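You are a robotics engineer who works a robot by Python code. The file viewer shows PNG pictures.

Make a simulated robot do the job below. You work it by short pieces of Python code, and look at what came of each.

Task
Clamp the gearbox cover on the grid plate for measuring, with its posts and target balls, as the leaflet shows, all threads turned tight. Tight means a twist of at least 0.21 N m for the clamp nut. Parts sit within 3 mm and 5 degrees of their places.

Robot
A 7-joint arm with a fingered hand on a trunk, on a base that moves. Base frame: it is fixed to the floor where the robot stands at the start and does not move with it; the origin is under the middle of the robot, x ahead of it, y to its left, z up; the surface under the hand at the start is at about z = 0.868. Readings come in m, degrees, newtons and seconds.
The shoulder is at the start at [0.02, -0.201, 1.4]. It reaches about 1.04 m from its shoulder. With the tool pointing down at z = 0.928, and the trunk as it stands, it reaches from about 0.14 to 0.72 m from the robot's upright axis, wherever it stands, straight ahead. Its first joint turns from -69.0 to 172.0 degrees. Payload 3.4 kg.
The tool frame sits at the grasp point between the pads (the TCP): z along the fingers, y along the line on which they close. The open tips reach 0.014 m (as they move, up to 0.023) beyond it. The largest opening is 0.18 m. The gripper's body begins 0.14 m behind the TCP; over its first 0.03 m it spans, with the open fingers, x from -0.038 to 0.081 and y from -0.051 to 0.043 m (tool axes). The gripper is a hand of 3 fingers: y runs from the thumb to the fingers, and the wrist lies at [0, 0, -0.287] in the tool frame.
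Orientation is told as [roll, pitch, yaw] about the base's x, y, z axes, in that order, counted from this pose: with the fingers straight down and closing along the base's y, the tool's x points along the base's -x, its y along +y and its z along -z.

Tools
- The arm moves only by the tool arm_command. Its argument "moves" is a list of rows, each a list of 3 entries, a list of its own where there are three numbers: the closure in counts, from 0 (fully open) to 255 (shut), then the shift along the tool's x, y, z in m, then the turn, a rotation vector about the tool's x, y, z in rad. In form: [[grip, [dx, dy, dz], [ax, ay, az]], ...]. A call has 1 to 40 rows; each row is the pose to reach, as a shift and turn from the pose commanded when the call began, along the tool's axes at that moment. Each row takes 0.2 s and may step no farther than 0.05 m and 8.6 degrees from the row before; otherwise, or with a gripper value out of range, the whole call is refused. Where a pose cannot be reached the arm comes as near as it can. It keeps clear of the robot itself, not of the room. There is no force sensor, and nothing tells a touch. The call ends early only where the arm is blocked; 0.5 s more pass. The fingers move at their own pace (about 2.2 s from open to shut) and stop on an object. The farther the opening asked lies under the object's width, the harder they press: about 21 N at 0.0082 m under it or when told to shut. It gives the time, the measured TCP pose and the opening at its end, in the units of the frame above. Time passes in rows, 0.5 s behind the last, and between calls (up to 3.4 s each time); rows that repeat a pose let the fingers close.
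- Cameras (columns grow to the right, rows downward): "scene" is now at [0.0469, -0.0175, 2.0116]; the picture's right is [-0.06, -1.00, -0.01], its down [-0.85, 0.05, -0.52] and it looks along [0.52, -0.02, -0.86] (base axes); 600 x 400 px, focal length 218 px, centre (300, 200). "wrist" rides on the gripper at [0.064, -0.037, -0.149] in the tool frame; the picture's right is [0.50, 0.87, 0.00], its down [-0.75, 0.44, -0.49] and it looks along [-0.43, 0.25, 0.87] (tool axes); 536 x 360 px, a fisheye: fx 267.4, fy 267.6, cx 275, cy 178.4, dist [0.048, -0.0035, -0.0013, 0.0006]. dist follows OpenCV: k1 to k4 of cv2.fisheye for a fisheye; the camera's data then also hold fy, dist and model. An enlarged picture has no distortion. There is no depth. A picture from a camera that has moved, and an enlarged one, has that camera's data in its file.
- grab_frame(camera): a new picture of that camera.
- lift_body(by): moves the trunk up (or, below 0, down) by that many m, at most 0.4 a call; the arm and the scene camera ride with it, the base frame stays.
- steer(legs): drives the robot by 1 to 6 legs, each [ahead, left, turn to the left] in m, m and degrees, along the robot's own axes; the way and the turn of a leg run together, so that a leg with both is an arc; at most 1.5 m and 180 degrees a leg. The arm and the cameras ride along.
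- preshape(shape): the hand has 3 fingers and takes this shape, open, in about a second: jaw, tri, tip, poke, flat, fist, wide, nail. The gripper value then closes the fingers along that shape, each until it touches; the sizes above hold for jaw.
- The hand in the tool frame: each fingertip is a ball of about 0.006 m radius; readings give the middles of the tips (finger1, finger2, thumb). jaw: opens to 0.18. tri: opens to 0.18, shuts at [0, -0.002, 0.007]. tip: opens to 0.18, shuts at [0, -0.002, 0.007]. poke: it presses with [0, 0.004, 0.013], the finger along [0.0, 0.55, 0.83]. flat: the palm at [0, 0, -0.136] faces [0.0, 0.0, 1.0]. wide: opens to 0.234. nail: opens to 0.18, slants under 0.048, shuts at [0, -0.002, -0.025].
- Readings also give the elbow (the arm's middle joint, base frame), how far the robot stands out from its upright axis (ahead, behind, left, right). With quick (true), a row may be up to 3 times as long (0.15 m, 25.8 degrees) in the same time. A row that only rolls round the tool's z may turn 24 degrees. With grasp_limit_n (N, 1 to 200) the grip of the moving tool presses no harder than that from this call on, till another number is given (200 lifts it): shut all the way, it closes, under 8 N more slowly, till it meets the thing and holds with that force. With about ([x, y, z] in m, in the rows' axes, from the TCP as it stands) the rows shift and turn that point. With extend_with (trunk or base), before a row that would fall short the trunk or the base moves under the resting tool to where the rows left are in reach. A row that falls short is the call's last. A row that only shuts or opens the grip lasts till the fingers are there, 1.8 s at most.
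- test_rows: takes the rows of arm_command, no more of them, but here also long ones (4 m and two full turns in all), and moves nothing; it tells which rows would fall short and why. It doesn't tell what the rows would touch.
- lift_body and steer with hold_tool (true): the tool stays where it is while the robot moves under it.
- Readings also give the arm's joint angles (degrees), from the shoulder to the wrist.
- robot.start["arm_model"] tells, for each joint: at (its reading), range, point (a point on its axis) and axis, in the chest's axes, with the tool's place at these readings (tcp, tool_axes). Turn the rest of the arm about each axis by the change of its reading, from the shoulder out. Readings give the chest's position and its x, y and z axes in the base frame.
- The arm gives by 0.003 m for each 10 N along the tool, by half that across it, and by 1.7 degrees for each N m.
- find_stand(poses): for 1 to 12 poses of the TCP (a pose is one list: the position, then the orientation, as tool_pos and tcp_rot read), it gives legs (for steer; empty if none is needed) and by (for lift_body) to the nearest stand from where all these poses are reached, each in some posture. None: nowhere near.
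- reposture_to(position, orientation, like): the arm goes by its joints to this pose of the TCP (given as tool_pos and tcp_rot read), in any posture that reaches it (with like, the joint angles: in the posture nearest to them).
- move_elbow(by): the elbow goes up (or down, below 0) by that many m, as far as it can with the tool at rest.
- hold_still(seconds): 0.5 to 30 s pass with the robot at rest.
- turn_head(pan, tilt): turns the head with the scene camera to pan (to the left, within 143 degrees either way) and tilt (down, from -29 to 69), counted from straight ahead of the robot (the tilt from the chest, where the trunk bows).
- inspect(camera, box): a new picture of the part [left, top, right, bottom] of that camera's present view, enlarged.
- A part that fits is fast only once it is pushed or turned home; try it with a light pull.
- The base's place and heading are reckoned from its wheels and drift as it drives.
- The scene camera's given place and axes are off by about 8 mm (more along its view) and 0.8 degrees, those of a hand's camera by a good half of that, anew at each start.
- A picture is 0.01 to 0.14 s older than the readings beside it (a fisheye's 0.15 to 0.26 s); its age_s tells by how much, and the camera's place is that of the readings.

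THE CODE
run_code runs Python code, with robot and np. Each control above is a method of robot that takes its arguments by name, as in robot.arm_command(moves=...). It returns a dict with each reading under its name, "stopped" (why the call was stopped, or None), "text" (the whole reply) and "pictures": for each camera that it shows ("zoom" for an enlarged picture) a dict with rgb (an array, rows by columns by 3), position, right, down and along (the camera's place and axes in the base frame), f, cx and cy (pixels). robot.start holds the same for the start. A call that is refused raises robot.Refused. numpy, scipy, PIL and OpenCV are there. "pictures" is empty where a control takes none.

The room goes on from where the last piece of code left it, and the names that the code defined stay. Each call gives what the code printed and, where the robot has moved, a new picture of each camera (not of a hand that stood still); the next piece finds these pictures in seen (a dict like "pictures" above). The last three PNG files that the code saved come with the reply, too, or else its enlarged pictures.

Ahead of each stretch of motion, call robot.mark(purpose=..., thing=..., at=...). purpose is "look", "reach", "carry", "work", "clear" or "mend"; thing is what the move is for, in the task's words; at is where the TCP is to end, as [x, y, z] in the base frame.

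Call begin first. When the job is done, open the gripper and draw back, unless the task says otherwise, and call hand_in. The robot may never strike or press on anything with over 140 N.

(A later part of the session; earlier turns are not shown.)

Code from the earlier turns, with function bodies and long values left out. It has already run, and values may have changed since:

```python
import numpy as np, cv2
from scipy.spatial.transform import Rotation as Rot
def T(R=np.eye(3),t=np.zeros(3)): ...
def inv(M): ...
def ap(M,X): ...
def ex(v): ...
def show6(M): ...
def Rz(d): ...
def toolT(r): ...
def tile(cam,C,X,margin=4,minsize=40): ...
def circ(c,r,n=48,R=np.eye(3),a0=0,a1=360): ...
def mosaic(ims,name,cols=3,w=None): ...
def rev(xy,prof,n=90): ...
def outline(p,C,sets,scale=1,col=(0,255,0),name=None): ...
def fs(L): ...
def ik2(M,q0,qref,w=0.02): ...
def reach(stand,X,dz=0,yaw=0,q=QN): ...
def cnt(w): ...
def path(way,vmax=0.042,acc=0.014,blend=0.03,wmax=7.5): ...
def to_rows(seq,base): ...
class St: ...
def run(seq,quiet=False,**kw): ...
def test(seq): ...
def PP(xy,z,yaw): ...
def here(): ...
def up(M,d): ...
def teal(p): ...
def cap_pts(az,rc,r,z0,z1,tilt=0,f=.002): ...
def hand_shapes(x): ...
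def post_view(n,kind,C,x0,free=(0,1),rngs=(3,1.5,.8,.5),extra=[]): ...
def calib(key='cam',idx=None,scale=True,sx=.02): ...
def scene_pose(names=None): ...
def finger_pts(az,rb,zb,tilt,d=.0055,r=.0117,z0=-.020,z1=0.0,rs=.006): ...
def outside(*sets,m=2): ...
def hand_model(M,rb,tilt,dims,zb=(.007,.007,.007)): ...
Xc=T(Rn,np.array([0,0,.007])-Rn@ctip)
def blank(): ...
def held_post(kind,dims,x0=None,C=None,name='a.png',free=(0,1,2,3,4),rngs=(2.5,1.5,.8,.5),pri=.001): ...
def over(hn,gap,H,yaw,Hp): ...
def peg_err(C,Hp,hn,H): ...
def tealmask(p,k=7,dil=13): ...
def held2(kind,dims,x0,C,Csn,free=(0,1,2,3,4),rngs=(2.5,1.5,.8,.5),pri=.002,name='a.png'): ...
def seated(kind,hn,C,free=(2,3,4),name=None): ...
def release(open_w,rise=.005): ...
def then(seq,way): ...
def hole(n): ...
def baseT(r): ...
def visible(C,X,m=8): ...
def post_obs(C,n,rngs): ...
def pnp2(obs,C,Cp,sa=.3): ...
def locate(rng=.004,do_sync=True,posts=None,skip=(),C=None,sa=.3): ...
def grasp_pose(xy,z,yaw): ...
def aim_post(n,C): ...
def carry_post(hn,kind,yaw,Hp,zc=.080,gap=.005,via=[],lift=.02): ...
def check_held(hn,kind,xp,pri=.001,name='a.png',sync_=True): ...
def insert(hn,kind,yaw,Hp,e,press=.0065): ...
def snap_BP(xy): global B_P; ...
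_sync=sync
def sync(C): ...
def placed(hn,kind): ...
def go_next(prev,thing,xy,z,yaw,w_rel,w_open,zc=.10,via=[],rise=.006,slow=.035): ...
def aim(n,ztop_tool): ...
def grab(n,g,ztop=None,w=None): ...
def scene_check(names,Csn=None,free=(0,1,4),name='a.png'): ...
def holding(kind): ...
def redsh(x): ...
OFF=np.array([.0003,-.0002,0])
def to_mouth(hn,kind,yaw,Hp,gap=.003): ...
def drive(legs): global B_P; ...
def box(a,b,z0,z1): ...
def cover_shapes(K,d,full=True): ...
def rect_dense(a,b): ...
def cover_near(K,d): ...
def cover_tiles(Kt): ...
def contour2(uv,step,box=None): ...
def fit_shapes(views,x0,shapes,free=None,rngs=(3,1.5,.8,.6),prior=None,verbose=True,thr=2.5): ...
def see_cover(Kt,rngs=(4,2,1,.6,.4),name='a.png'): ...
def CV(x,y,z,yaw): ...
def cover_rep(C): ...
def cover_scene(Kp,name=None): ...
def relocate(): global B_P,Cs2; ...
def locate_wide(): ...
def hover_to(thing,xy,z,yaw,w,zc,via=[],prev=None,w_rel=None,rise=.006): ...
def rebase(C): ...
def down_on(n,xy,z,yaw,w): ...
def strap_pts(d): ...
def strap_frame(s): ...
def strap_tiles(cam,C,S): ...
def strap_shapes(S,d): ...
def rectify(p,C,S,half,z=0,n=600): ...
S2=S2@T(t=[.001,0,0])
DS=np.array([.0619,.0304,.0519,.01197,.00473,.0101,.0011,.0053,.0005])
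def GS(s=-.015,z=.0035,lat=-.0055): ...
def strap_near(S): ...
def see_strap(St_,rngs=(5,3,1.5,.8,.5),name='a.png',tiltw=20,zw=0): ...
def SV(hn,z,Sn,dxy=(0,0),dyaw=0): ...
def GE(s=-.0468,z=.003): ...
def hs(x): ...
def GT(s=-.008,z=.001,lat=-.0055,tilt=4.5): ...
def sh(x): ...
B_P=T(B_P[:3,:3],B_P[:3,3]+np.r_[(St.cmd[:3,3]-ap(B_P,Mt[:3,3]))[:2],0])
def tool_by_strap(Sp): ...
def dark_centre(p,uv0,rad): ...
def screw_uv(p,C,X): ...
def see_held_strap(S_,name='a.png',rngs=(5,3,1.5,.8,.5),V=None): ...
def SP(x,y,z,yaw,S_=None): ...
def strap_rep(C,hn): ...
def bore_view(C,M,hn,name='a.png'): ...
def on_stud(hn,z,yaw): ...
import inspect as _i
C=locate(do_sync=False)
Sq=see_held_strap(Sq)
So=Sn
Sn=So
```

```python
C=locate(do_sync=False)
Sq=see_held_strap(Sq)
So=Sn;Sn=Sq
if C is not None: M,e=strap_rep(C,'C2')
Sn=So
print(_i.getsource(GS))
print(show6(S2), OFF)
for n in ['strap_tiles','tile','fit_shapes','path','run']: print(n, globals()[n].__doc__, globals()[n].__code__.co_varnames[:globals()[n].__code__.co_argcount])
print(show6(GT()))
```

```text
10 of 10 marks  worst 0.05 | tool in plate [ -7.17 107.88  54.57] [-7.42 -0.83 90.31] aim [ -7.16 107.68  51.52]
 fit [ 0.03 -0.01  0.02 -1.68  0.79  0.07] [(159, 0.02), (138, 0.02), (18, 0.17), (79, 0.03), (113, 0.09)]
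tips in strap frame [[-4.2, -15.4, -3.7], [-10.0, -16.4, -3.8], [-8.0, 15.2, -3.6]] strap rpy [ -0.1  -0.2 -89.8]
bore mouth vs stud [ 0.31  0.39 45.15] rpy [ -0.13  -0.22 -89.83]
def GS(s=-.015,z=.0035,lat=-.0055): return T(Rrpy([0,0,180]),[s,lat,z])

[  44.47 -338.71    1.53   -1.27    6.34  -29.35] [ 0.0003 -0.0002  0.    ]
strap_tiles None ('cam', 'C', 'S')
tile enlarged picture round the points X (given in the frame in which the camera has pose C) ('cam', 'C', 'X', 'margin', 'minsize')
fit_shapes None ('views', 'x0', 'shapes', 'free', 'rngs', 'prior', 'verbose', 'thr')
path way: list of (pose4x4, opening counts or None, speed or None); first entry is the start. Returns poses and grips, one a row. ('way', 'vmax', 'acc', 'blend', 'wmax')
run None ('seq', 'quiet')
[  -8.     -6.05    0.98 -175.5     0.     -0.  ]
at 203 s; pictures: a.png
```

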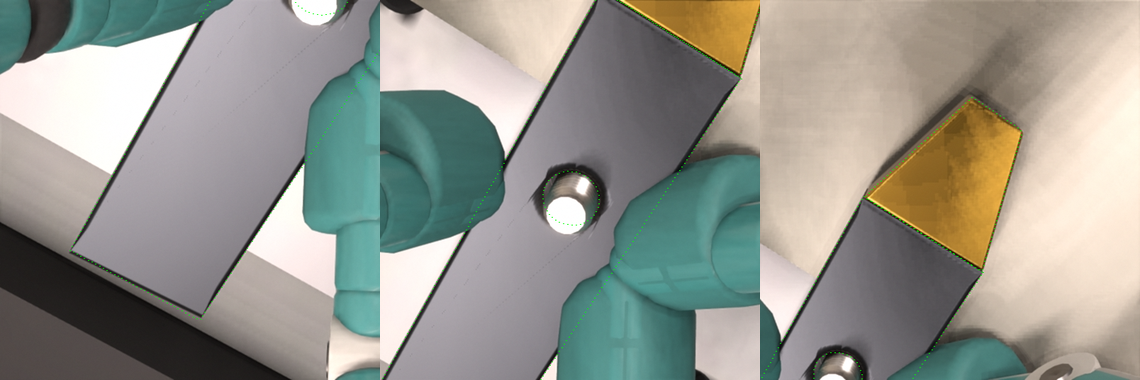

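```python
import linecache
ks=[k for k in linecache.cache if k.startswith('code')]
print(len(ks),ks[:3],ks[-3:])
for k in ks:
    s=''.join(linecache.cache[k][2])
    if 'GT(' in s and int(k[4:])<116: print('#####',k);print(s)
blank()
```

```text
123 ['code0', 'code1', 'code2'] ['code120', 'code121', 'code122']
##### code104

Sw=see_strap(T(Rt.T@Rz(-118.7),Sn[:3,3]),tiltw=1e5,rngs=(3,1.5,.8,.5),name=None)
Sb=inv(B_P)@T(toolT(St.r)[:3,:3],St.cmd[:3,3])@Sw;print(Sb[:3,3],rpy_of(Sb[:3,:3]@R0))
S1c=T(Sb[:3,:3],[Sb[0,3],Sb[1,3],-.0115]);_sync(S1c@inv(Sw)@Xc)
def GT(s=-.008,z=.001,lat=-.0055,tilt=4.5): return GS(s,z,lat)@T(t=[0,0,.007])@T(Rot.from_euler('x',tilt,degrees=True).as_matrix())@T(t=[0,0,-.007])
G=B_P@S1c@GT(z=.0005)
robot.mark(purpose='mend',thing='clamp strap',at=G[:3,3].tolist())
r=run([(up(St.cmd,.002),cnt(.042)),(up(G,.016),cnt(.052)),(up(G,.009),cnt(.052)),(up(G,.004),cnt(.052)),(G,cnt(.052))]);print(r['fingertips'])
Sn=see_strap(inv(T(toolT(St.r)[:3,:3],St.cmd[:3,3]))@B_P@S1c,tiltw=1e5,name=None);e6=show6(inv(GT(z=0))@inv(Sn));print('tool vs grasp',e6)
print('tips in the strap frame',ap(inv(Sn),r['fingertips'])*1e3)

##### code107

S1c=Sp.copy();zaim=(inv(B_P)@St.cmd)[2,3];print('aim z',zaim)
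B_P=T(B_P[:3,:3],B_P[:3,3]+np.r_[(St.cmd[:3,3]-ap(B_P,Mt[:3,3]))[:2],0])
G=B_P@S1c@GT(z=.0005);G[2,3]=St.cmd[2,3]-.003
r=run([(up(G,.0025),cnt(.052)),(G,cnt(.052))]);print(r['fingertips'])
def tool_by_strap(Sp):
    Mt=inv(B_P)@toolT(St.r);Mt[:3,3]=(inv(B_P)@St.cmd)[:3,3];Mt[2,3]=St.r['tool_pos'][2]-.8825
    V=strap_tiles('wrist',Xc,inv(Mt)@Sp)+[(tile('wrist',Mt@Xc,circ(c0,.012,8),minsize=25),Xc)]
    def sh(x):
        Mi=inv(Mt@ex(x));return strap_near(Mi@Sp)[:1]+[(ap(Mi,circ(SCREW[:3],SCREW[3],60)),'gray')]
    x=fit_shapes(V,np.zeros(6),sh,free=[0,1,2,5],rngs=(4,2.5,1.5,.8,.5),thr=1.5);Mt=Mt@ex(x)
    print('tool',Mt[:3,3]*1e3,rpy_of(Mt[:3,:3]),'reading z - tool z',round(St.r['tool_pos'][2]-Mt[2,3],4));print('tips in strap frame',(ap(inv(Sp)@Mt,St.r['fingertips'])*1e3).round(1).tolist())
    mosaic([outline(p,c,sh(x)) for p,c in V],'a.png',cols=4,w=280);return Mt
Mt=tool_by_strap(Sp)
at 203 s; pictures: a.png
```

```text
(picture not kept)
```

```python
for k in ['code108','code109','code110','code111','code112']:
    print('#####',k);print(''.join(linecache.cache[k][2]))
def findsrc(n):
    out=[]
    for k in ks:
        L=linecache.cache[k][2]
        for i,l in enumerate(L):
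            if l.startswith('def '+n+'('):
                j=i+1
                while j<len(L) and (L[j].startswith(' ') or L[j].strip()==''): j+=1
                out=[''.join(L[i:j])]
    return out[0] if out else None
for n in ['path','run','test','PP','cnt','here','up','tile','fit_shapes','outline','strap_tiles','rev','sph','ex','tealmask','crop','onplane','tri']: print(findsrc(n))
blank()
```

```text
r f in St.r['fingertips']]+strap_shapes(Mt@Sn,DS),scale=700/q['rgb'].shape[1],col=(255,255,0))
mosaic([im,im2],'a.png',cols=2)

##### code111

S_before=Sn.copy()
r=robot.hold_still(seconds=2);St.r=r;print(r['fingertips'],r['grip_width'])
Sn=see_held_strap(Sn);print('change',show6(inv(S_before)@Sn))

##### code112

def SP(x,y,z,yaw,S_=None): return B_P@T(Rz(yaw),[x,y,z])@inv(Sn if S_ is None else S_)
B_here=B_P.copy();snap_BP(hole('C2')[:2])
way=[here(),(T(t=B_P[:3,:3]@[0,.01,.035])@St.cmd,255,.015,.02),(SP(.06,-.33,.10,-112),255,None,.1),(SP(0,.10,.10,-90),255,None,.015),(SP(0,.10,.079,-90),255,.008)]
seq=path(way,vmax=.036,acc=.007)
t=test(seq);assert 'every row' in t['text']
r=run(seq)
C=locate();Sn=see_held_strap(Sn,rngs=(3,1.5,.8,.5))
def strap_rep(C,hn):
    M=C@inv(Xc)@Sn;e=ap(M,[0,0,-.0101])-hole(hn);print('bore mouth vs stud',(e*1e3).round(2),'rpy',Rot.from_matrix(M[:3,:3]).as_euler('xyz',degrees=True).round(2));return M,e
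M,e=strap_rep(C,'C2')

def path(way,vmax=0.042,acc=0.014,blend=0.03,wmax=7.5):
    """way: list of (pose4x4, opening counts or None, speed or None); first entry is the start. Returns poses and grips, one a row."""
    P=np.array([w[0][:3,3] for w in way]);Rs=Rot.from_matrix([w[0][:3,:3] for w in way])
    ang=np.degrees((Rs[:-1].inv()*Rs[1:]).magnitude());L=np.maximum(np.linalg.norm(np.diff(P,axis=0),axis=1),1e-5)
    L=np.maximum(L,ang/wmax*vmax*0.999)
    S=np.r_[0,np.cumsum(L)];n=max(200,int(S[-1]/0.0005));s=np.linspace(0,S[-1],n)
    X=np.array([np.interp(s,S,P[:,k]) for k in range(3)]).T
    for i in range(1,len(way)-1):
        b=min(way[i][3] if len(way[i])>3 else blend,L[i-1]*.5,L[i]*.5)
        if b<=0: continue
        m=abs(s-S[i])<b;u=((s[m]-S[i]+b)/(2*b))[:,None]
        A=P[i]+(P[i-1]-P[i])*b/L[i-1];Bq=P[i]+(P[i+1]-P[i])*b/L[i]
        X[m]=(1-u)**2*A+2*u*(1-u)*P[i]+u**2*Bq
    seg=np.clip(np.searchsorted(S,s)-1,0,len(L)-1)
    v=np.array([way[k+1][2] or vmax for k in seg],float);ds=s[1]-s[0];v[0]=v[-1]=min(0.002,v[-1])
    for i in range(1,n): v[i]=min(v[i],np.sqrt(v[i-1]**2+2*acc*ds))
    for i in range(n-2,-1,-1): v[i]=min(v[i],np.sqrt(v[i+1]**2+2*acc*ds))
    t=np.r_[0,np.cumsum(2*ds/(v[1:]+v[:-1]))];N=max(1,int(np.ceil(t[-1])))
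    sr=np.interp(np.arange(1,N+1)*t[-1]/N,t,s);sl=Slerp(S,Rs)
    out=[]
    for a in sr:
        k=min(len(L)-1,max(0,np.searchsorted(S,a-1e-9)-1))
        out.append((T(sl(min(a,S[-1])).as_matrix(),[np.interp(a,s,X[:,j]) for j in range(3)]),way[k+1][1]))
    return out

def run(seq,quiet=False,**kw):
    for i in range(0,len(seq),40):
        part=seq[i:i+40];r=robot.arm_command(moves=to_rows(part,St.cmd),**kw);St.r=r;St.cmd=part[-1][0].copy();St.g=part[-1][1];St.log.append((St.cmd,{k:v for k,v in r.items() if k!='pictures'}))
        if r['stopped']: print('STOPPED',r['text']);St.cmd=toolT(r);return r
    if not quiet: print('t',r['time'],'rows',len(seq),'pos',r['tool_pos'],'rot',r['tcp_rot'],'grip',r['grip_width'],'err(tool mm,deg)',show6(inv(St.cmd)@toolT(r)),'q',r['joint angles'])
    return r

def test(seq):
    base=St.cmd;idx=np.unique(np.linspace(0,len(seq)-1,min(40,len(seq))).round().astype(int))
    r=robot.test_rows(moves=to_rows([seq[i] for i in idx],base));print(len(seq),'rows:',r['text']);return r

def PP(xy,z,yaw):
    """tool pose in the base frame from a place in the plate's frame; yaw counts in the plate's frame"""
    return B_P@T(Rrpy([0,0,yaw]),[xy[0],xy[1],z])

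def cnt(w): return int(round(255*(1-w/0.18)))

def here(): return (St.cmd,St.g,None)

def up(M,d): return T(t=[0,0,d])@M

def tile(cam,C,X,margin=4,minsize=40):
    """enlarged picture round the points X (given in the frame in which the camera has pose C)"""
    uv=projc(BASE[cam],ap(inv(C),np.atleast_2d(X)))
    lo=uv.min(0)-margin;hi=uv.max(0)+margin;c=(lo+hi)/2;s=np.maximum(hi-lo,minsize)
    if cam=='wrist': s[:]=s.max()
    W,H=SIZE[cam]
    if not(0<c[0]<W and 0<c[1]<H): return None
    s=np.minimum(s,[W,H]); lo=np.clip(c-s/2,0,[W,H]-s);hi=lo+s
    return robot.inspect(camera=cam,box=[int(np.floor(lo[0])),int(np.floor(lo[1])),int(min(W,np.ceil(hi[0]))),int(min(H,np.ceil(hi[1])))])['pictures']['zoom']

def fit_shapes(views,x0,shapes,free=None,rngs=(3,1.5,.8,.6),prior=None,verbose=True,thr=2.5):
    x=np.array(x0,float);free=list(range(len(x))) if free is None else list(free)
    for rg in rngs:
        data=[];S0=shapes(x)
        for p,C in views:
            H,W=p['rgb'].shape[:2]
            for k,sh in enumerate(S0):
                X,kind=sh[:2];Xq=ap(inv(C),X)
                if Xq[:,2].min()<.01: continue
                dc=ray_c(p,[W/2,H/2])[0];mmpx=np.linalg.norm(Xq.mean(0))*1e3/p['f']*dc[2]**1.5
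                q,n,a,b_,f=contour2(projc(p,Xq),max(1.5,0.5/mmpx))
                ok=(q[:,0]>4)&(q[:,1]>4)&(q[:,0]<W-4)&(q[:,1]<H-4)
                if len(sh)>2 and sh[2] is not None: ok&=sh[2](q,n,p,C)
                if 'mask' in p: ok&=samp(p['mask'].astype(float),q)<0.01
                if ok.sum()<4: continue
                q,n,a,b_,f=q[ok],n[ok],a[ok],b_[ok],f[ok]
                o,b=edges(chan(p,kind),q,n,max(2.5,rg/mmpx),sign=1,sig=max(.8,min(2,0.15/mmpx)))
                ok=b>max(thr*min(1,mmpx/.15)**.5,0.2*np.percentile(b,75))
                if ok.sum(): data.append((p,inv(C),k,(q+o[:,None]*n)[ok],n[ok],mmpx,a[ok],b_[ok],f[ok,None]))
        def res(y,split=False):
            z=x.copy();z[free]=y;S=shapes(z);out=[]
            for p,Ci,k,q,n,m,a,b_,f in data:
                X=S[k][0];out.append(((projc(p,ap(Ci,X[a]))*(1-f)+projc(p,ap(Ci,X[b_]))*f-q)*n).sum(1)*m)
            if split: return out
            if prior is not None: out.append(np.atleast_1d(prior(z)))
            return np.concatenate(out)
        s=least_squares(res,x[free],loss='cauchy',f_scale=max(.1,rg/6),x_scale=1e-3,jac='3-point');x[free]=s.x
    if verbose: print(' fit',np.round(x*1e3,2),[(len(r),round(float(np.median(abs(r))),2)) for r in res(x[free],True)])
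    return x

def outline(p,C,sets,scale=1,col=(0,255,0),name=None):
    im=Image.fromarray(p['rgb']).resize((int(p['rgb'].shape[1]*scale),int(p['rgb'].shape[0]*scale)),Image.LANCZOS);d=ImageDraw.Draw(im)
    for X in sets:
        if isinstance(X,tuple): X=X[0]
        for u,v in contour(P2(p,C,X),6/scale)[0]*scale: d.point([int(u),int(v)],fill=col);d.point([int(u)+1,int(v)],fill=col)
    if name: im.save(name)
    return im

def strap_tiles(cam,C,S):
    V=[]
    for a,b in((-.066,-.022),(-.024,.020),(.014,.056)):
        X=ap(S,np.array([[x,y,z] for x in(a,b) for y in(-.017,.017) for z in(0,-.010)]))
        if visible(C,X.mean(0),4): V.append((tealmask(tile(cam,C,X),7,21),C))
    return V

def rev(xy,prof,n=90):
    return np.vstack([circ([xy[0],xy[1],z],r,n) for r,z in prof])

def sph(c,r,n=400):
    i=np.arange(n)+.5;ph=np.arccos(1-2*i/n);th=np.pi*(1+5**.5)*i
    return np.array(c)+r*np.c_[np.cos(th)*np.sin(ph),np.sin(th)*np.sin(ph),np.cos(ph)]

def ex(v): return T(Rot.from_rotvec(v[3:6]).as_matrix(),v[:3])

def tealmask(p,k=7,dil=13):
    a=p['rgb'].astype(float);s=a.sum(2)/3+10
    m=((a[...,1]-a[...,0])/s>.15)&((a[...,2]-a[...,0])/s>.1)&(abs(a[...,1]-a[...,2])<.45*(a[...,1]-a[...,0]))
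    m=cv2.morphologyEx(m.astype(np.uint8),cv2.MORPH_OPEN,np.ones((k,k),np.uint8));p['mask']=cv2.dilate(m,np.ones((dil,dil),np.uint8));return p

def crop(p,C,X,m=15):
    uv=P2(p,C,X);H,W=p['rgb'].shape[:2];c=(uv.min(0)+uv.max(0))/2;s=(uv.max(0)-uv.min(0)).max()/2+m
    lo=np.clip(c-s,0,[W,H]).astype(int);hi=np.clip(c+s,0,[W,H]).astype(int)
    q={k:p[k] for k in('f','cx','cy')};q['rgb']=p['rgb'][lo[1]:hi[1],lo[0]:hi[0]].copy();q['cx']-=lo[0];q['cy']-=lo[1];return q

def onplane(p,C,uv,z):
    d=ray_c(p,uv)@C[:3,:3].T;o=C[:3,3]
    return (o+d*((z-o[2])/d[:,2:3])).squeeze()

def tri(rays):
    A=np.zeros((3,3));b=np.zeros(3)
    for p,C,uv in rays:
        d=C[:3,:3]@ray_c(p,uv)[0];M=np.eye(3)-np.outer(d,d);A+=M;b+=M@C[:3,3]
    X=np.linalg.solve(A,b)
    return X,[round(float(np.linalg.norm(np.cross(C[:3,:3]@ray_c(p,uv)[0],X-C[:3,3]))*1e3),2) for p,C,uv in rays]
at 203 s; pictures: a.png
```

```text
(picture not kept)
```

```python
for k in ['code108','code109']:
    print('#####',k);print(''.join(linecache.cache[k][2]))
def GR(s=-.008,z=.001,lat=-.0055,tilt=4.5): return T(Rz(180))@GT(-s,z,lat,tilt)
print(show6(GR()))
snap=B_P.copy();snap_BP(S2[:2,3]);print(show6(inv(snap)@B_P));B2_=B_P.copy();B_P=snap
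for g in (GT(),GR()):
    G=B2_@S2@g
    print('tips open',(ap(S2@g,np.array([[.037,.0213,.007],[-.037,.0213,.007],[0,-.0427,.007]]))*1e3).round(1).tolist())
    seq=path([here(),(up(St.cmd,.05),200,None),(up(G,.10),200,None),(G,200,None)]);test(seq)
blank()
```

```text
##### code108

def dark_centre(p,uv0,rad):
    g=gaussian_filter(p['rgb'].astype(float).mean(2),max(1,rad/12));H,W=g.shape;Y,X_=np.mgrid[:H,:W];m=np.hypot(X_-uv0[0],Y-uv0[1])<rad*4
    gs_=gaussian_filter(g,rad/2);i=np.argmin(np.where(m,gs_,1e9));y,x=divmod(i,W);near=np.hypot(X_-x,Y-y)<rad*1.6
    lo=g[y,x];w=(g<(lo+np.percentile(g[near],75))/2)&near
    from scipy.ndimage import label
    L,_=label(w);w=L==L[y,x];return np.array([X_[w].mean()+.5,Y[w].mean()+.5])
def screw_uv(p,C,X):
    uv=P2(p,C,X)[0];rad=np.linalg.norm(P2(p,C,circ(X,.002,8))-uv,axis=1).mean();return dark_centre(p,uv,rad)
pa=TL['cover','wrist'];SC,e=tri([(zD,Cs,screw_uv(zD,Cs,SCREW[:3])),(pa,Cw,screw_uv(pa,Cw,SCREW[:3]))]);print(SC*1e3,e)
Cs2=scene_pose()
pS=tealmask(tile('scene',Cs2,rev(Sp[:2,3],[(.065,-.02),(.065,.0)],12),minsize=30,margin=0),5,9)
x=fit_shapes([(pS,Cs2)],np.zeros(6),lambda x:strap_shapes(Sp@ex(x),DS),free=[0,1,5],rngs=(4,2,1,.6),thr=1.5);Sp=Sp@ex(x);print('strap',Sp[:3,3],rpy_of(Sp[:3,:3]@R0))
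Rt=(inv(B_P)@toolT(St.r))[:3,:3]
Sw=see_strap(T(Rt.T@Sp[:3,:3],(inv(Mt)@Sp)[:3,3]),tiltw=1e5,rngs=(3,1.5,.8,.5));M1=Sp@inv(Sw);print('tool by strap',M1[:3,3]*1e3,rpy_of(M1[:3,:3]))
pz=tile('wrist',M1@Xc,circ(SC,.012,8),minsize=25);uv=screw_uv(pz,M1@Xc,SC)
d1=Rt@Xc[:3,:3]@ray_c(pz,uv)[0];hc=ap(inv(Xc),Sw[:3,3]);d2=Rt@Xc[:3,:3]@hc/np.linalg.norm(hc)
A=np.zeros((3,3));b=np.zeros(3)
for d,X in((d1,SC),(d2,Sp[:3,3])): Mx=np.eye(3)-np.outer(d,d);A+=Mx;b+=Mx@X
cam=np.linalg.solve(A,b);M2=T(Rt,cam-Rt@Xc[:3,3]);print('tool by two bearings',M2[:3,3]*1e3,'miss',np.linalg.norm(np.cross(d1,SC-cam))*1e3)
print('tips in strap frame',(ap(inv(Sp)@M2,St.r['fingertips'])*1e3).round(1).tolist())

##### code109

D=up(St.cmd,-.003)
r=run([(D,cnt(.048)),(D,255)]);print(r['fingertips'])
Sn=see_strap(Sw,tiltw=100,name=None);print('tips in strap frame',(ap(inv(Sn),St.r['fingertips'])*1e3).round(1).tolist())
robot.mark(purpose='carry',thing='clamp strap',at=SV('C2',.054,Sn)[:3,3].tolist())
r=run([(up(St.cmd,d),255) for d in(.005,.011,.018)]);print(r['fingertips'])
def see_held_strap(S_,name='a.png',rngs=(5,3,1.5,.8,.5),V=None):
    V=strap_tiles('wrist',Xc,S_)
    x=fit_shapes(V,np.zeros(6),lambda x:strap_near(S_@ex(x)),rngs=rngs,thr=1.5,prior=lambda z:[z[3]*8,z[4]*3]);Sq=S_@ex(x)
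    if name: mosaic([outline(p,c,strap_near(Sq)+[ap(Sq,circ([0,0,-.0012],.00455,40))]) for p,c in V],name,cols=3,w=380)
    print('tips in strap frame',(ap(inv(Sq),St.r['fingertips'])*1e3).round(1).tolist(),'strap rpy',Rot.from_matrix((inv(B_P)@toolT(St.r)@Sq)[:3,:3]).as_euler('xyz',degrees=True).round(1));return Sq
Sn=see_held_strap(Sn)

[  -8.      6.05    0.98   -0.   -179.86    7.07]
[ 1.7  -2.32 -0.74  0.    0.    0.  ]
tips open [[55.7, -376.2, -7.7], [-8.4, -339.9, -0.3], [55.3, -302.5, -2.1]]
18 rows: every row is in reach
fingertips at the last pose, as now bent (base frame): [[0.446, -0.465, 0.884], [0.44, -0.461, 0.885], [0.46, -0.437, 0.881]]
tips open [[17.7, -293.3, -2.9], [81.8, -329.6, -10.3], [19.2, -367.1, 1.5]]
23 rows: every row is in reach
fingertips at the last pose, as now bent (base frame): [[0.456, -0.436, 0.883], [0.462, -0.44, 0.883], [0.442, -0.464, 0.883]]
at 203 s; pictures: scene, wrist, a.png
```

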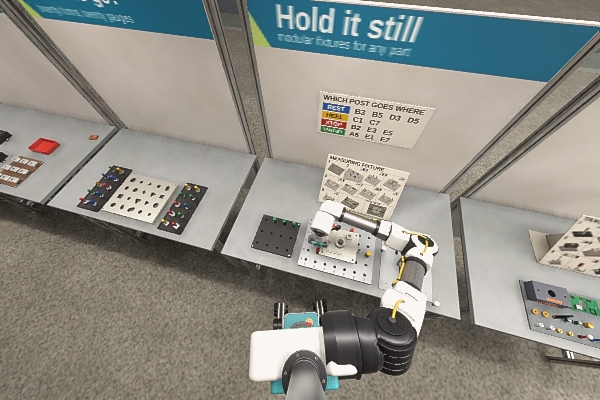

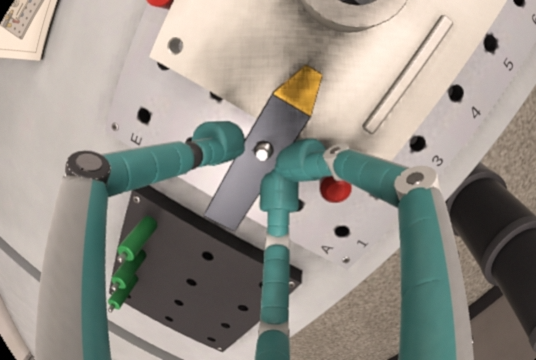

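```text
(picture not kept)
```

```python
Ry=lambda a:Rot.from_euler('y',a,degrees=True).as_matrix()
def G2(S,z=.001,unp=3.2): return S@T(t=[-.008,0,-.005])@T(Ry(-unp))@T(t=[.008,0,.005])@GR(z=z)
s=[(up(St.cmd,.003),255),(up(St.cmd,.003),cnt(.046))];M0_=s[-1][0]
dz=PP([0,0],.105,0)[2,3]-M0_[2,3]
robot.mark(purpose='clear',thing='clamp strap',at=up(M0_,dz)[:3,3].tolist())
B_P=B2_.copy();G=B_P@G2(S2)
seq=then(s,[(up(M0_,.02),cnt(.046),.015,0),(up(M0_,dz),cnt(.046),None,.03),(up(G,.10),cnt(.046),None,.05),(up(G,.026),cnt(.046),.03)])
t=test(seq);assert 'every row' in t['text']
run(seq[:2],quiet=True)
robot.mark(purpose='reach',thing='clamp strap',at=G[:3,3].tolist())
r=run(seq[2:])
C=locate(do_sync=False)
Mt=inv(B_P)@T(toolT(St.r)[:3,:3],St.cmd[:3,3])
Sw=see_strap(inv(Mt)@S2,tiltw=20);print('strap in plate',show6(Mt@Sw),'was',show6(S2))
```

```text
25 rows: every row is in reach
fingertips at the last pose, as now bent (base frame): [[0.456, -0.436, 0.909], [0.462, -0.44, 0.909], [0.442, -0.464, 0.909]]
t 209.7 rows 23 pos [0.4563, -0.4458, 0.9129] rot [-7.6, 2.8, -33.9] grip 0.0453 err(tool mm,deg) [-1.45 -1.38 -2.37  0.29  0.25 -0.05] q [34.0, 85.4, -60.0, 90.0, -97.2, 71.7, 143.4]
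4 of 4 marks ['B7', 'D7', 'E7', 'E6'] worst 0.03 | tool in plate [  41.99 -332.65   28.12] [ -7.52   2.8  -29.51] aim [  40.31 -329.36   29.04]
 fit [ -2.95   2.34  -2.2    0.   -55.59  -6.85] [(233, 0.03), (199, 0.06), (22, 0.32), (65, 0.14), (95, 0.07)]
strap in plate [  42.81 -335.22   -0.47   -2.11    3.22  -29.68] was [  44.47 -338.71    1.53   -1.27    6.34  -29.35]
at 210 s; pictures: scene, wrist, a.png
```

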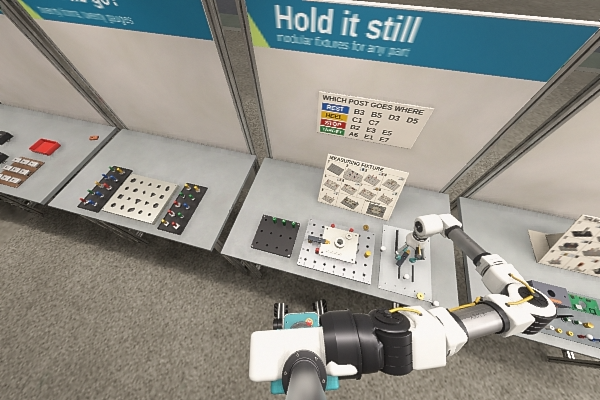

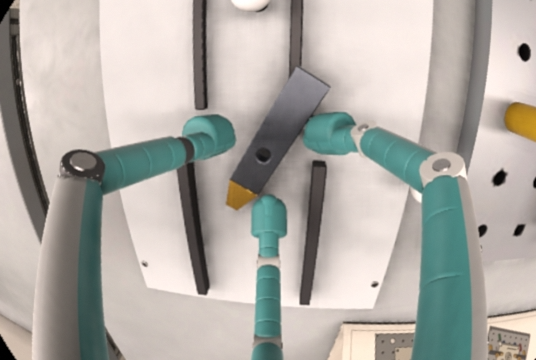

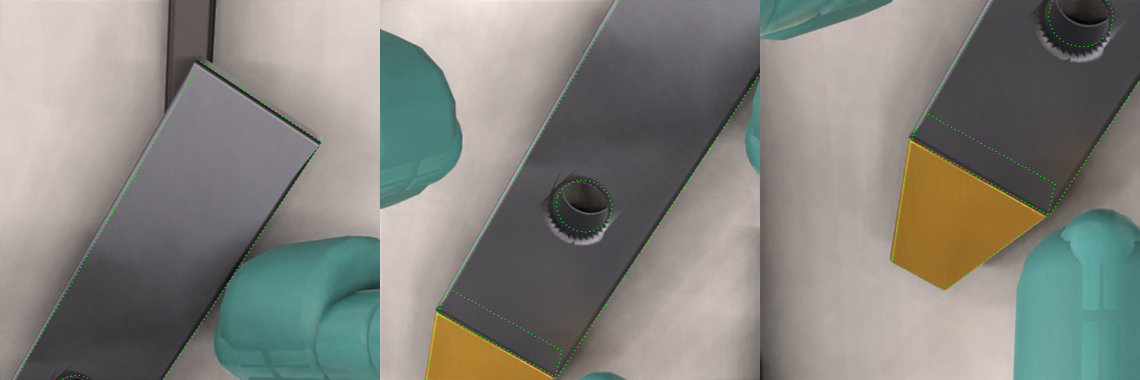

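```python
Mt=C@inv(Xc);Sg=inv(Mt)@S2
V=strap_tiles('wrist',Xc,Sg)
x=fit_shapes(V,np.zeros(6),lambda x:strap_shapes(Sg@ex(x),DS),rngs=(3,1.5,.8,.5),thr=1.5,prior=lambda z:[z[3]*20,z[4]*10]);Sw=Sg@ex(x)
print('strap in plate',show6(Mt@Sw),'was',show6(S2))
mosaic([outline(p,c,strap_shapes(Sw,DS)+[ap(Sw,circ([0,0,-.0012],.00455,40))]) for p,c in V],'a.png',cols=3,w=500)
Cs=scene_pose()
pS=tealmask(tile('scene',Cs,rev(S2[:2,3],[(.065,-.02),(.065,.01)],12),minsize=30,margin=0),5,9)
outline(pS,Cs,strap_shapes(S2,DS),name='b.png')
pS=tile('scene',Cs,rev([0,.115],[(.075,.0),(.075,.06)],12),minsize=30,margin=0)
S1f=T(Rz(-90),[0,.1,.0541])
x=fit_shapes([(pS,Cs)],np.zeros(6),lambda x:strap_shapes(S1f@ex(x),DS),free=[0,1,2,5],rngs=(3,1.5,.8),thr=1.5);print('strap1',show6(S1f@ex(x)))
outline(pS,Cs,strap_shapes(S1f@ex(x),DS),name='c.png')
```

```text
fit [ 1.3  -0.06 -1.43 39.08  2.28 -3.03] [(243, 0.03), (204, 0.02), (22, 0.03), (87, 0.02), (99, 0.08)]
strap in plate [  45.4  -339.39   -0.01    0.94    5.89  -29.64] was [  44.47 -338.71    1.53   -1.27    6.34  -29.35]
scene 18 0.13 [-0.03 -1.18 -0.45  0.04 -0.01 -0.  ]
 fit [-0.24  1.22 -1.41  0.    0.    7.75] [(258, 0.11), (136, 0.08)]
strap1 [  1.22 100.24  52.69   0.     0.   -89.56]
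at 210 s; pictures: a.png, b.png, c.png
```

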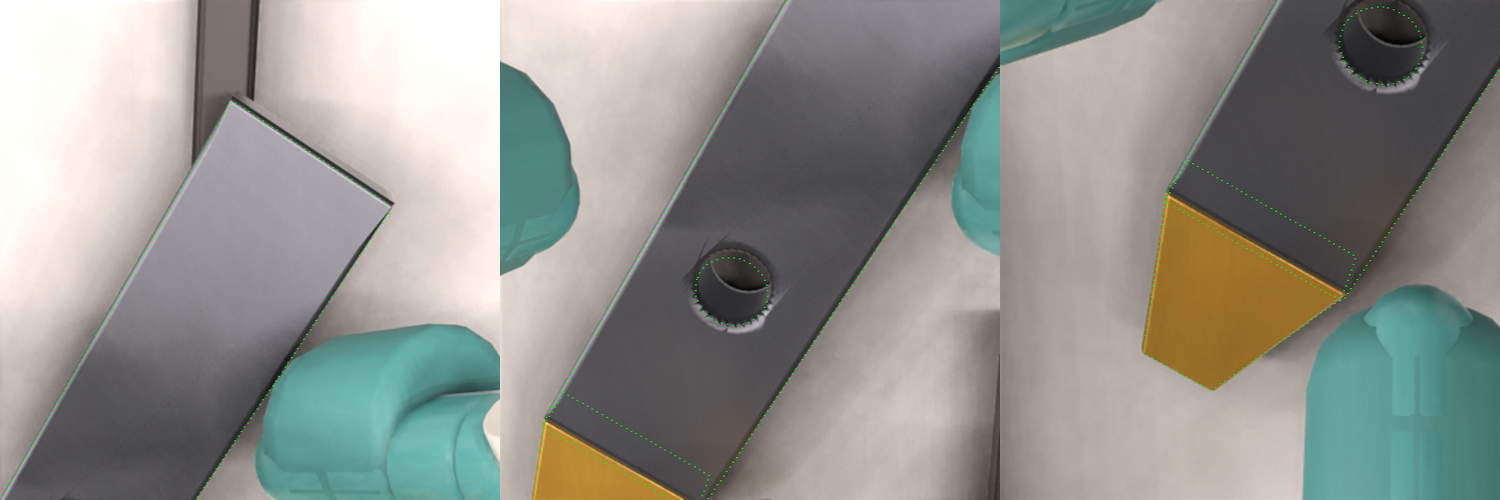

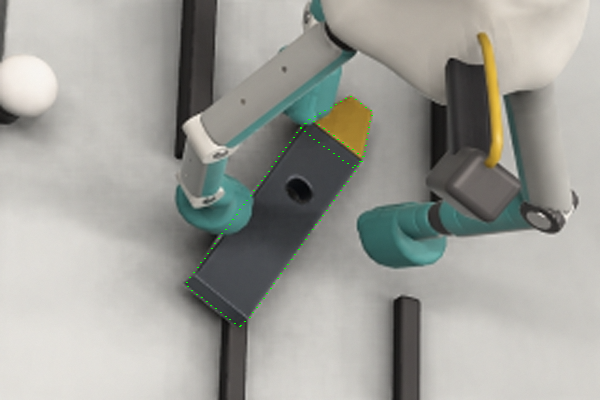

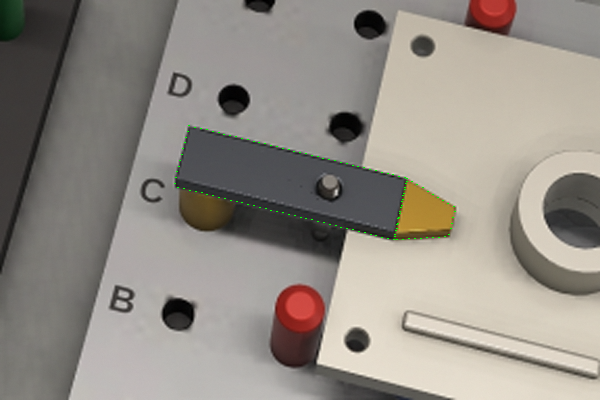

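```python
S2n=Mt@Sw;S2n=T(Rz(-29.6)@Ry(5.9),[S2n[0,3],S2n[1,3],S2n[2,3]+.0015])
_sync(T(t=[0,0,.0015])@Mt@Xc)
G=B_P@G2(S2n)
r=run([(up(G,d),cnt(.046)) for d in (.019,.011,.0045,.001,0)]);print(r['fingertips'])
Rt=(inv(B_P)@toolT(St.r))[:3,:3]
def see_full(Sg,free=(0,1,2,5),rngs=(4,2.5,1.5,.8,.5),name='a.png',w3=20,w4=10):
    V=strap_tiles('wrist',Xc,Sg)
    x=fit_shapes(V,np.zeros(6),lambda x:strap_shapes(Sg@ex(x),DS),free=free,rngs=rngs,thr=1.5,prior=lambda z:[z[3]*w3,z[4]*w4]);Sq=Sg@ex(x)
    if name: mosaic([outline(p,c,strap_shapes(Sq,DS)+[ap(Sq,circ([0,0,-.0012],.00455,40))]) for p,c in V],name,cols=3,w=400)
    print('tips in strap frame',(ap(inv(Sq),St.r['fingertips'])*1e3).round(1).tolist(),'strap rpy',Rot.from_matrix((inv(B_P)@toolT(St.r)@Sq)[:3,:3]).as_euler('xyz',degrees=True).round(1));return Sq
Sw=see_full(inv(T(Rt,(inv(B_P)@St.cmd)[:3,3]))@S2n)
print('tool in strap',show6(inv(Sw)),'wanted',show6(G2(np.eye(4))))
```

```text
tool in plate [  41.99 -332.65   29.62] [ -7.52   2.8  -29.51] aim was off by [ 1.68 -3.29  0.59]
t 211.0 rows 5 pos [0.4534, -0.4427, 0.8863] rot [-4.7, 2.9, -34.3] grip 0.0453 err(tool mm,deg) [ 0.78 -2.16 -1.97  0.19  0.21  0.13] q [31.4, 85.1, -61.3, 88.4, -95.1, 65.5, 142.0]
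[[0.0266, 0.0145, 0.0066], [-0.0268, 0.0151, 0.0071], [0.0002, -0.0286, 0.0067]]
 fit [ 0.9   0.57 -1.74  0.    0.   -0.36] [(233, 0.12), (151, 0.03), (22, 0.03), (54, 0.45), (96, 0.08)]
tips in strap frame [[-35.4, 19.4, -6.4], [18.0, 19.9, -4.2], [-9.3, -23.6, -1.6]] strap rpy [ -0.    5.9 -29.6]
tool in strap [ -9.24   5.47   2.71   0.38 176.86  -7.24] wanted [ -8.33   6.05   0.97   0.19 176.67  -6.94]
at 211 s; pictures: scene, wrist, a.png
```

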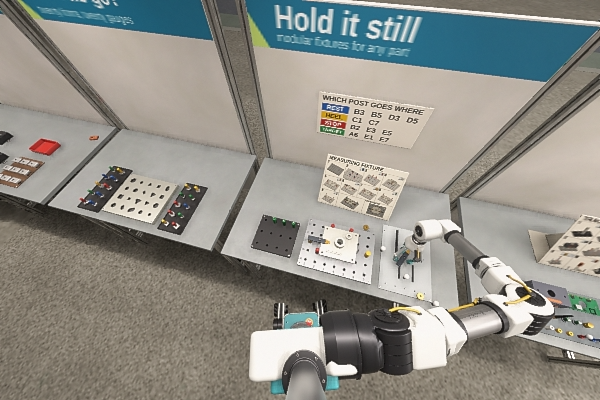

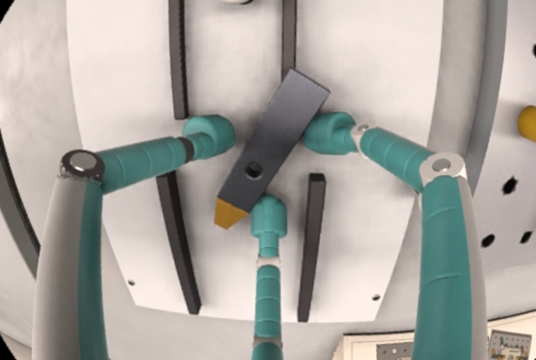

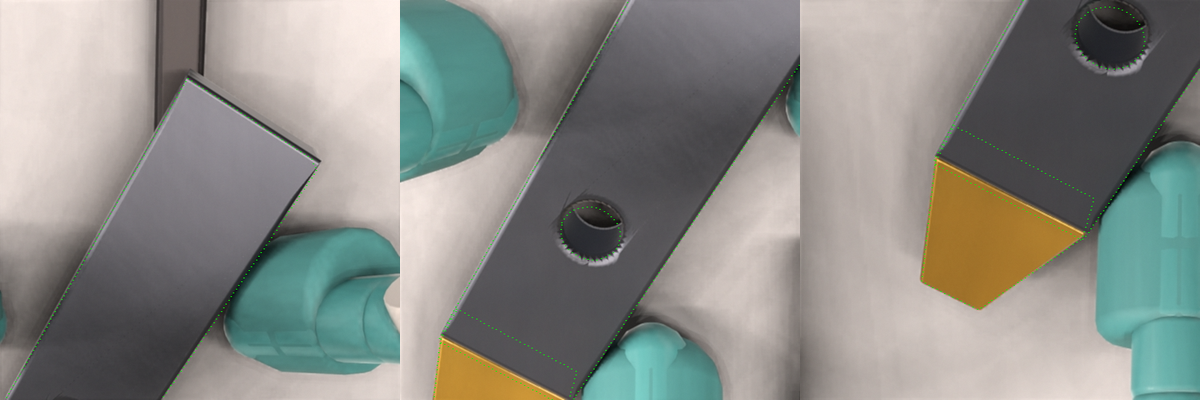

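```python
D=T(t=(B_P@S2n)[:3,:3]@[.0008,.0005,0])@up(St.cmd,-.003)
r=run([(D,cnt(.046)),(D,255)]);print(r['fingertips'])
Sn1=Sn.copy()
Sn=see_full(T(t=[0,0,-.003])@Sw,free=range(6),w3=8,w4=5)
print('tool in strap',show6(inv(Sn)))
```

```text
t 212.4 rows 2 pos [0.4564, -0.4428, 0.8839] rot [-4.6, 2.5, -34.3] grip 0.0331 err(tool mm,deg) [-0.93 -1.13 -2.82  0.09 -0.19  0.16] q [31.3, 84.9, -61.3, 88.1, -95.2, 65.1, 141.9]
[[0.02, 0.0116, 0.007], [-0.0181, 0.0108, 0.0074], [-0.0001, -0.0237, 0.0063]]
 fit [ -1.82  -1.34   0.24 -42.62   3.61  -1.  ] [(113, 0.02), (69, 0.04), (31, 0.05), (35, 0.03), (96, 0.08)]
tips in strap frame [[-26.8, 18.0, -8.8], [11.3, 17.0, -7.1], [-7.0, -17.4, -5.6]] strap rpy [ -2.4   5.7 -29.7]
tool in strap [ -7.27   6.58  -0.27   0.41 176.77  -3.46]
at 212 s; pictures: scene, wrist, a.png
```

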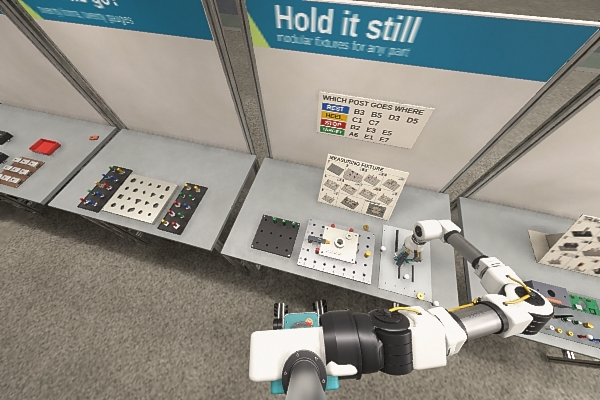

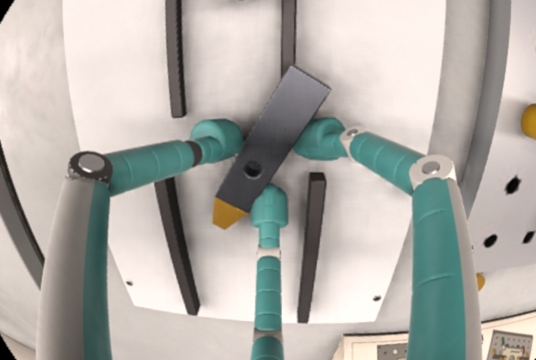

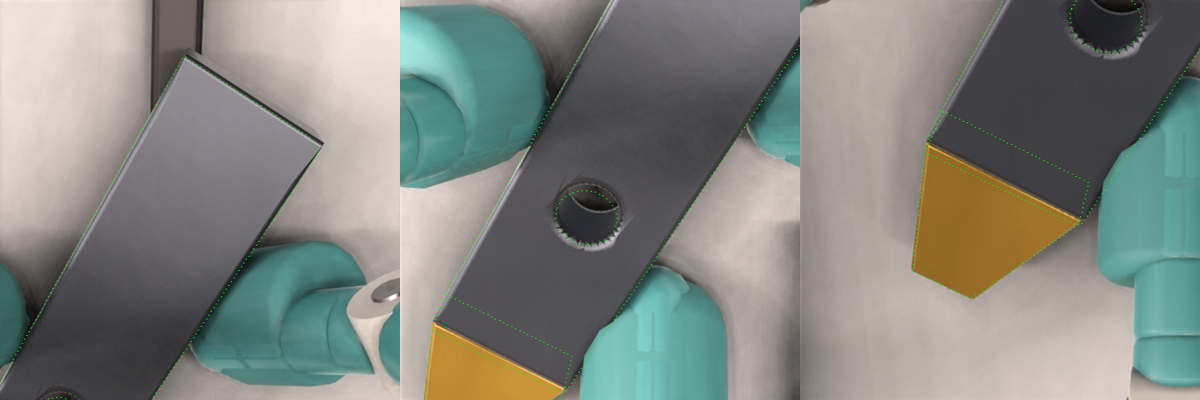

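```python
B2_=B_P.copy()
robot.mark(purpose='carry',thing='clamp strap',at=on_stud('C6',.054,90)[:3,3].tolist())
r=run([(up(St.cmd,d),255) for d in(.002,.005,.010,.016,.022)]);print(r['fingertips'])
Sb=Sn.copy();Sn=see_full(Sn,free=range(6),w3=8,w4=5,rngs=(6,4,2.5,1.5,.8,.5))
print('tool in strap',show6(inv(Sn)),'change',show6(inv(Sb)@Sn))
```

```text
t 214.1 rows 5 pos [0.4552, -0.4437, 0.9055] rot [-4.7, 2.8, -34.2] grip 0.0269 err(tool mm,deg) [-0.46 -2.51 -2.29  0.2   0.1   0.04] q [32.1, 86.7, -60.4, 90.1, -94.4, 67.1, 142.2]
[[0.0058, 0.0064, 0.0043], [-0.0044, 0.0067, 0.0046], [-0.0001, -0.0237, 0.0063]]
 fit [ -1.94  -1.92   0.59   9.95 -60.73  13.99] [(216, 0.03), (94, 0.07), (21, 0.02), (41, 0.05), (96, 0.04)]
tips in strap frame [[-11.0, 14.8, -5.2], [-0.8, 14.9, -5.6], [-5.6, -15.4, -5.7]] strap rpy [ -1.8   2.6 -28.7]
tool in strap [  -5.25    8.56   -0.62   -1.54 -179.64    4.46] change [-1.94 -1.92  0.59  0.57 -3.48  0.8 ]
at 214 s; pictures: scene, wrist, a.png
```

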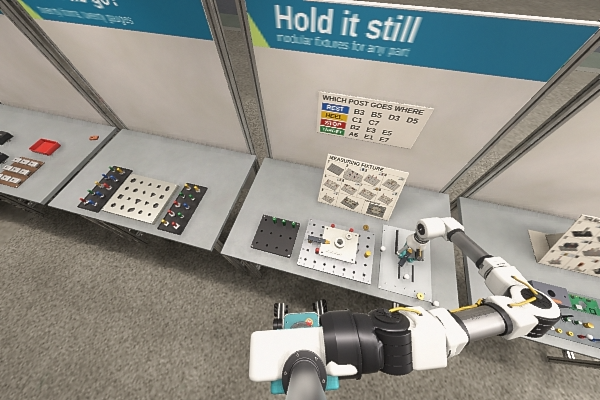

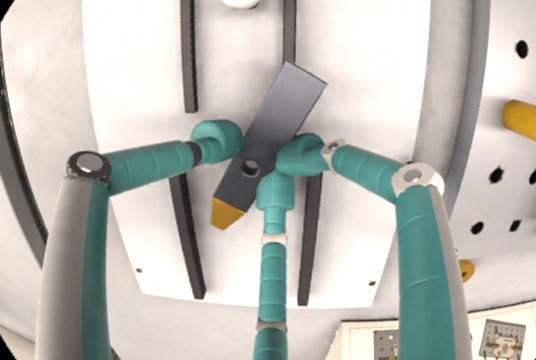

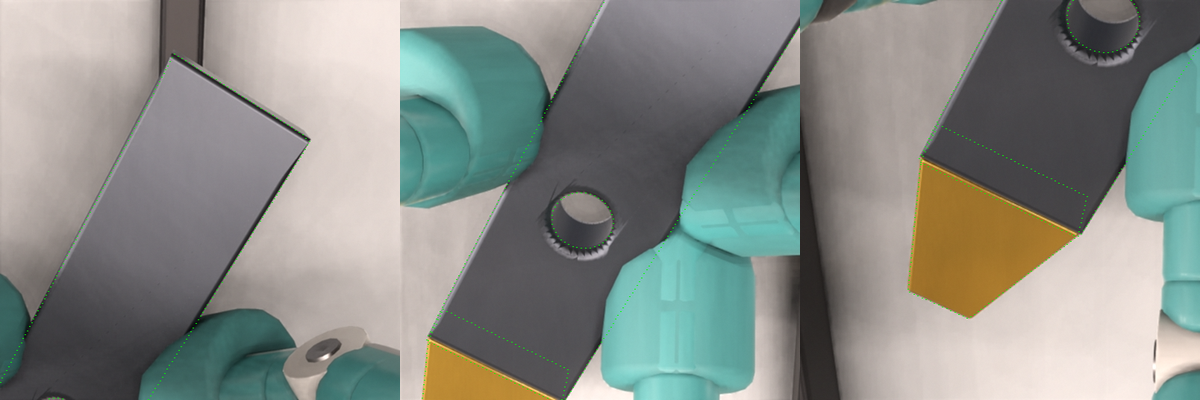

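```python
snap_BP(hole('C6')[:2]);print(show6(inv(B2_)@B_P))
way=[here(),(T(t=B_P[:3,:3]@[0,.005,.035])@St.cmd,255,.018,.02),(SP(.02,-.26,.095,5),255,None,.06),(SP(0,-.10,.095,90),255,None,.012),(SP(0,-.10,.079,90),255,.008)]
seq=path(way,vmax=.036,acc=.007)
t=test(seq);assert 'every row' in t['text']
r=run(seq)
C=locate();Sb=Sn.copy();Sn=see_full(Sn,free=range(6),w3=8,w4=5,rngs=(3,1.5,.8,.5));print('change',show6(inv(Sb)@Sn))
M,e=strap_rep(C,'C6')
```

```text
[ 0.27 -0.95  1.26  0.    0.    0.  ]
24 rows: every row is in reach
fingertips at the last pose, as now bent (base frame): [[0.416, -0.221, 0.958], [0.417, -0.211, 0.958], [0.447, -0.218, 0.956]]
t 219.3 rows 24 pos [0.422, -0.2156, 0.9635] rot [-2.2, 0.3, 84.4] grip 0.0275 err(tool mm,deg) [ 1.43  1.18 -3.09 -0.65  0.03  0.06] q [42.3, 74.5, -59.3, 118.7, -110.3, 81.2, 62.3]
9 of 9 marks  worst 0.09 | tool in plate [  -9.46 -104.74   81.87] [-2.33  0.28 88.86] aim was off by [-0.9   0.51  3.49]
 fit [-0.75 -1.43  1.71 -8.2   8.56 20.71] [(215, 0.01), (98, 0.02), (28, 0.07), (48, 0.02), (99, 0.07)]
tips in strap frame [[-11.1, 14.8, -6.9], [0.4, 16.4, -7.1], [-5.1, -14.7, -8.5]] strap rpy [ 0.2  0.5 91.1]
change [-0.75 -1.43  1.71 -0.47  0.49  1.19]
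bore mouth vs stud [ 0.55 -0.35 74.02] rpy [ 0.05  0.49 91.03]
at 219 s; pictures: scene, wrist, a.png
```

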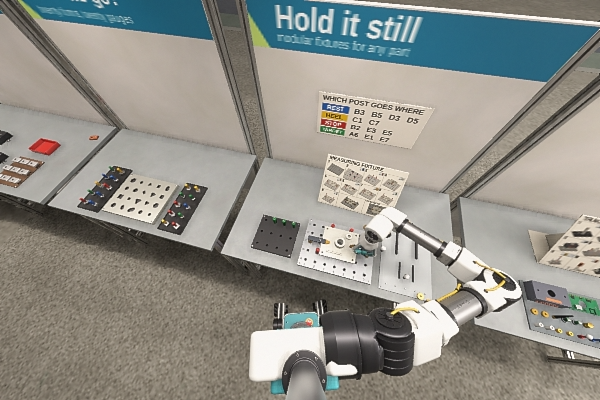

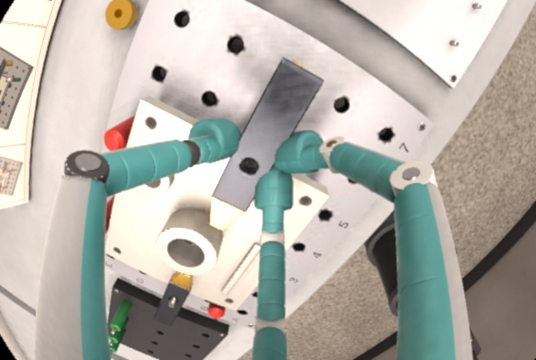

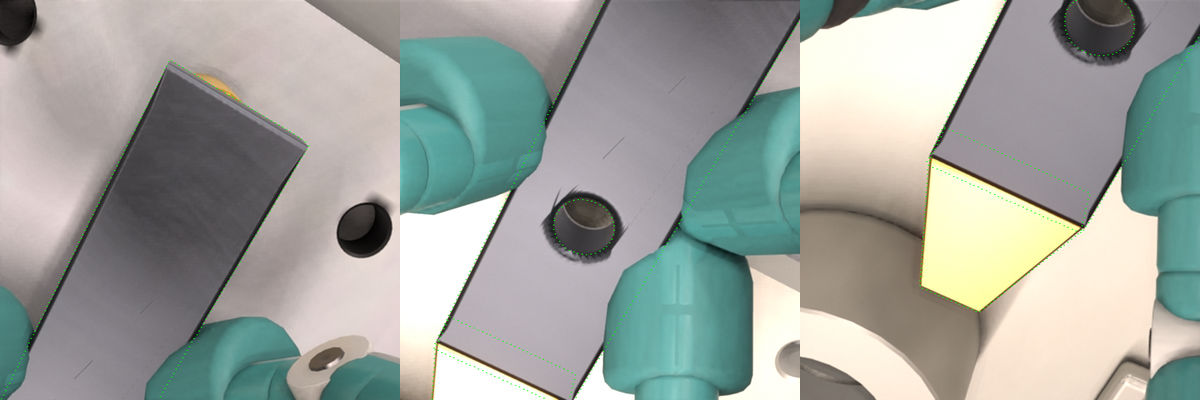

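```python
print(St.r['fingertips'])
r=run([(on_stud('C6',z,90),255) for z in (.078,.0755,.0745)])
C=locate(do_sync=False);Sb=Sn.copy();Sn=see_full(Sn,free=range(6),w3=8,w4=5,rngs=(3,1.5,.8,.5),name='b.png');print('change',show6(inv(Sb)@Sn))
M,e=strap_rep(C,'C6');bore_view(C,M,'C6')
```

```text
[[0.007, 0.0046, 0.0044], [-0.0044, 0.0067, 0.0046], [-0.0001, -0.0245, 0.0072]]
t 220.3 rows 3 pos [0.422, -0.2159, 0.9528] rot [-2.1, -0.3, 83.3] grip 0.0275 err(tool mm,deg) [ 1.72  0.64 -2.03 -0.26 -0.1  -0.02] q [41.3, 74.4, -59.6, 117.7, -110.7, 79.5, 62.7]
9 of 9 marks  worst 0.05 | tool in plate [  -9.14 -104.46   70.34] [-2.04 -0.28 87.81] aim [ -10.   -104.72   72.21]
 fit [-0.02 -0.03 -0.15 13.92 -2.41 -0.25] [(213, 0.01), (94, 0.02), (28, 0.08), (48, 0.02), (99, 0.07)]
tips in strap frame [[-11.1, 14.7, -6.9], [0.4, 16.4, -7.2], [-5.1, -14.8, -8.1]] strap rpy [ 1.1 -0.2 90. ]
change [-0.02 -0.03 -0.15  0.8  -0.14 -0.01]
bore mouth vs stud [ 0.81 -0.17 62.34] rpy [ 1.11 -0.23 89.97]
at 220 s; pictures: scene, wrist, b.png, a.png
```

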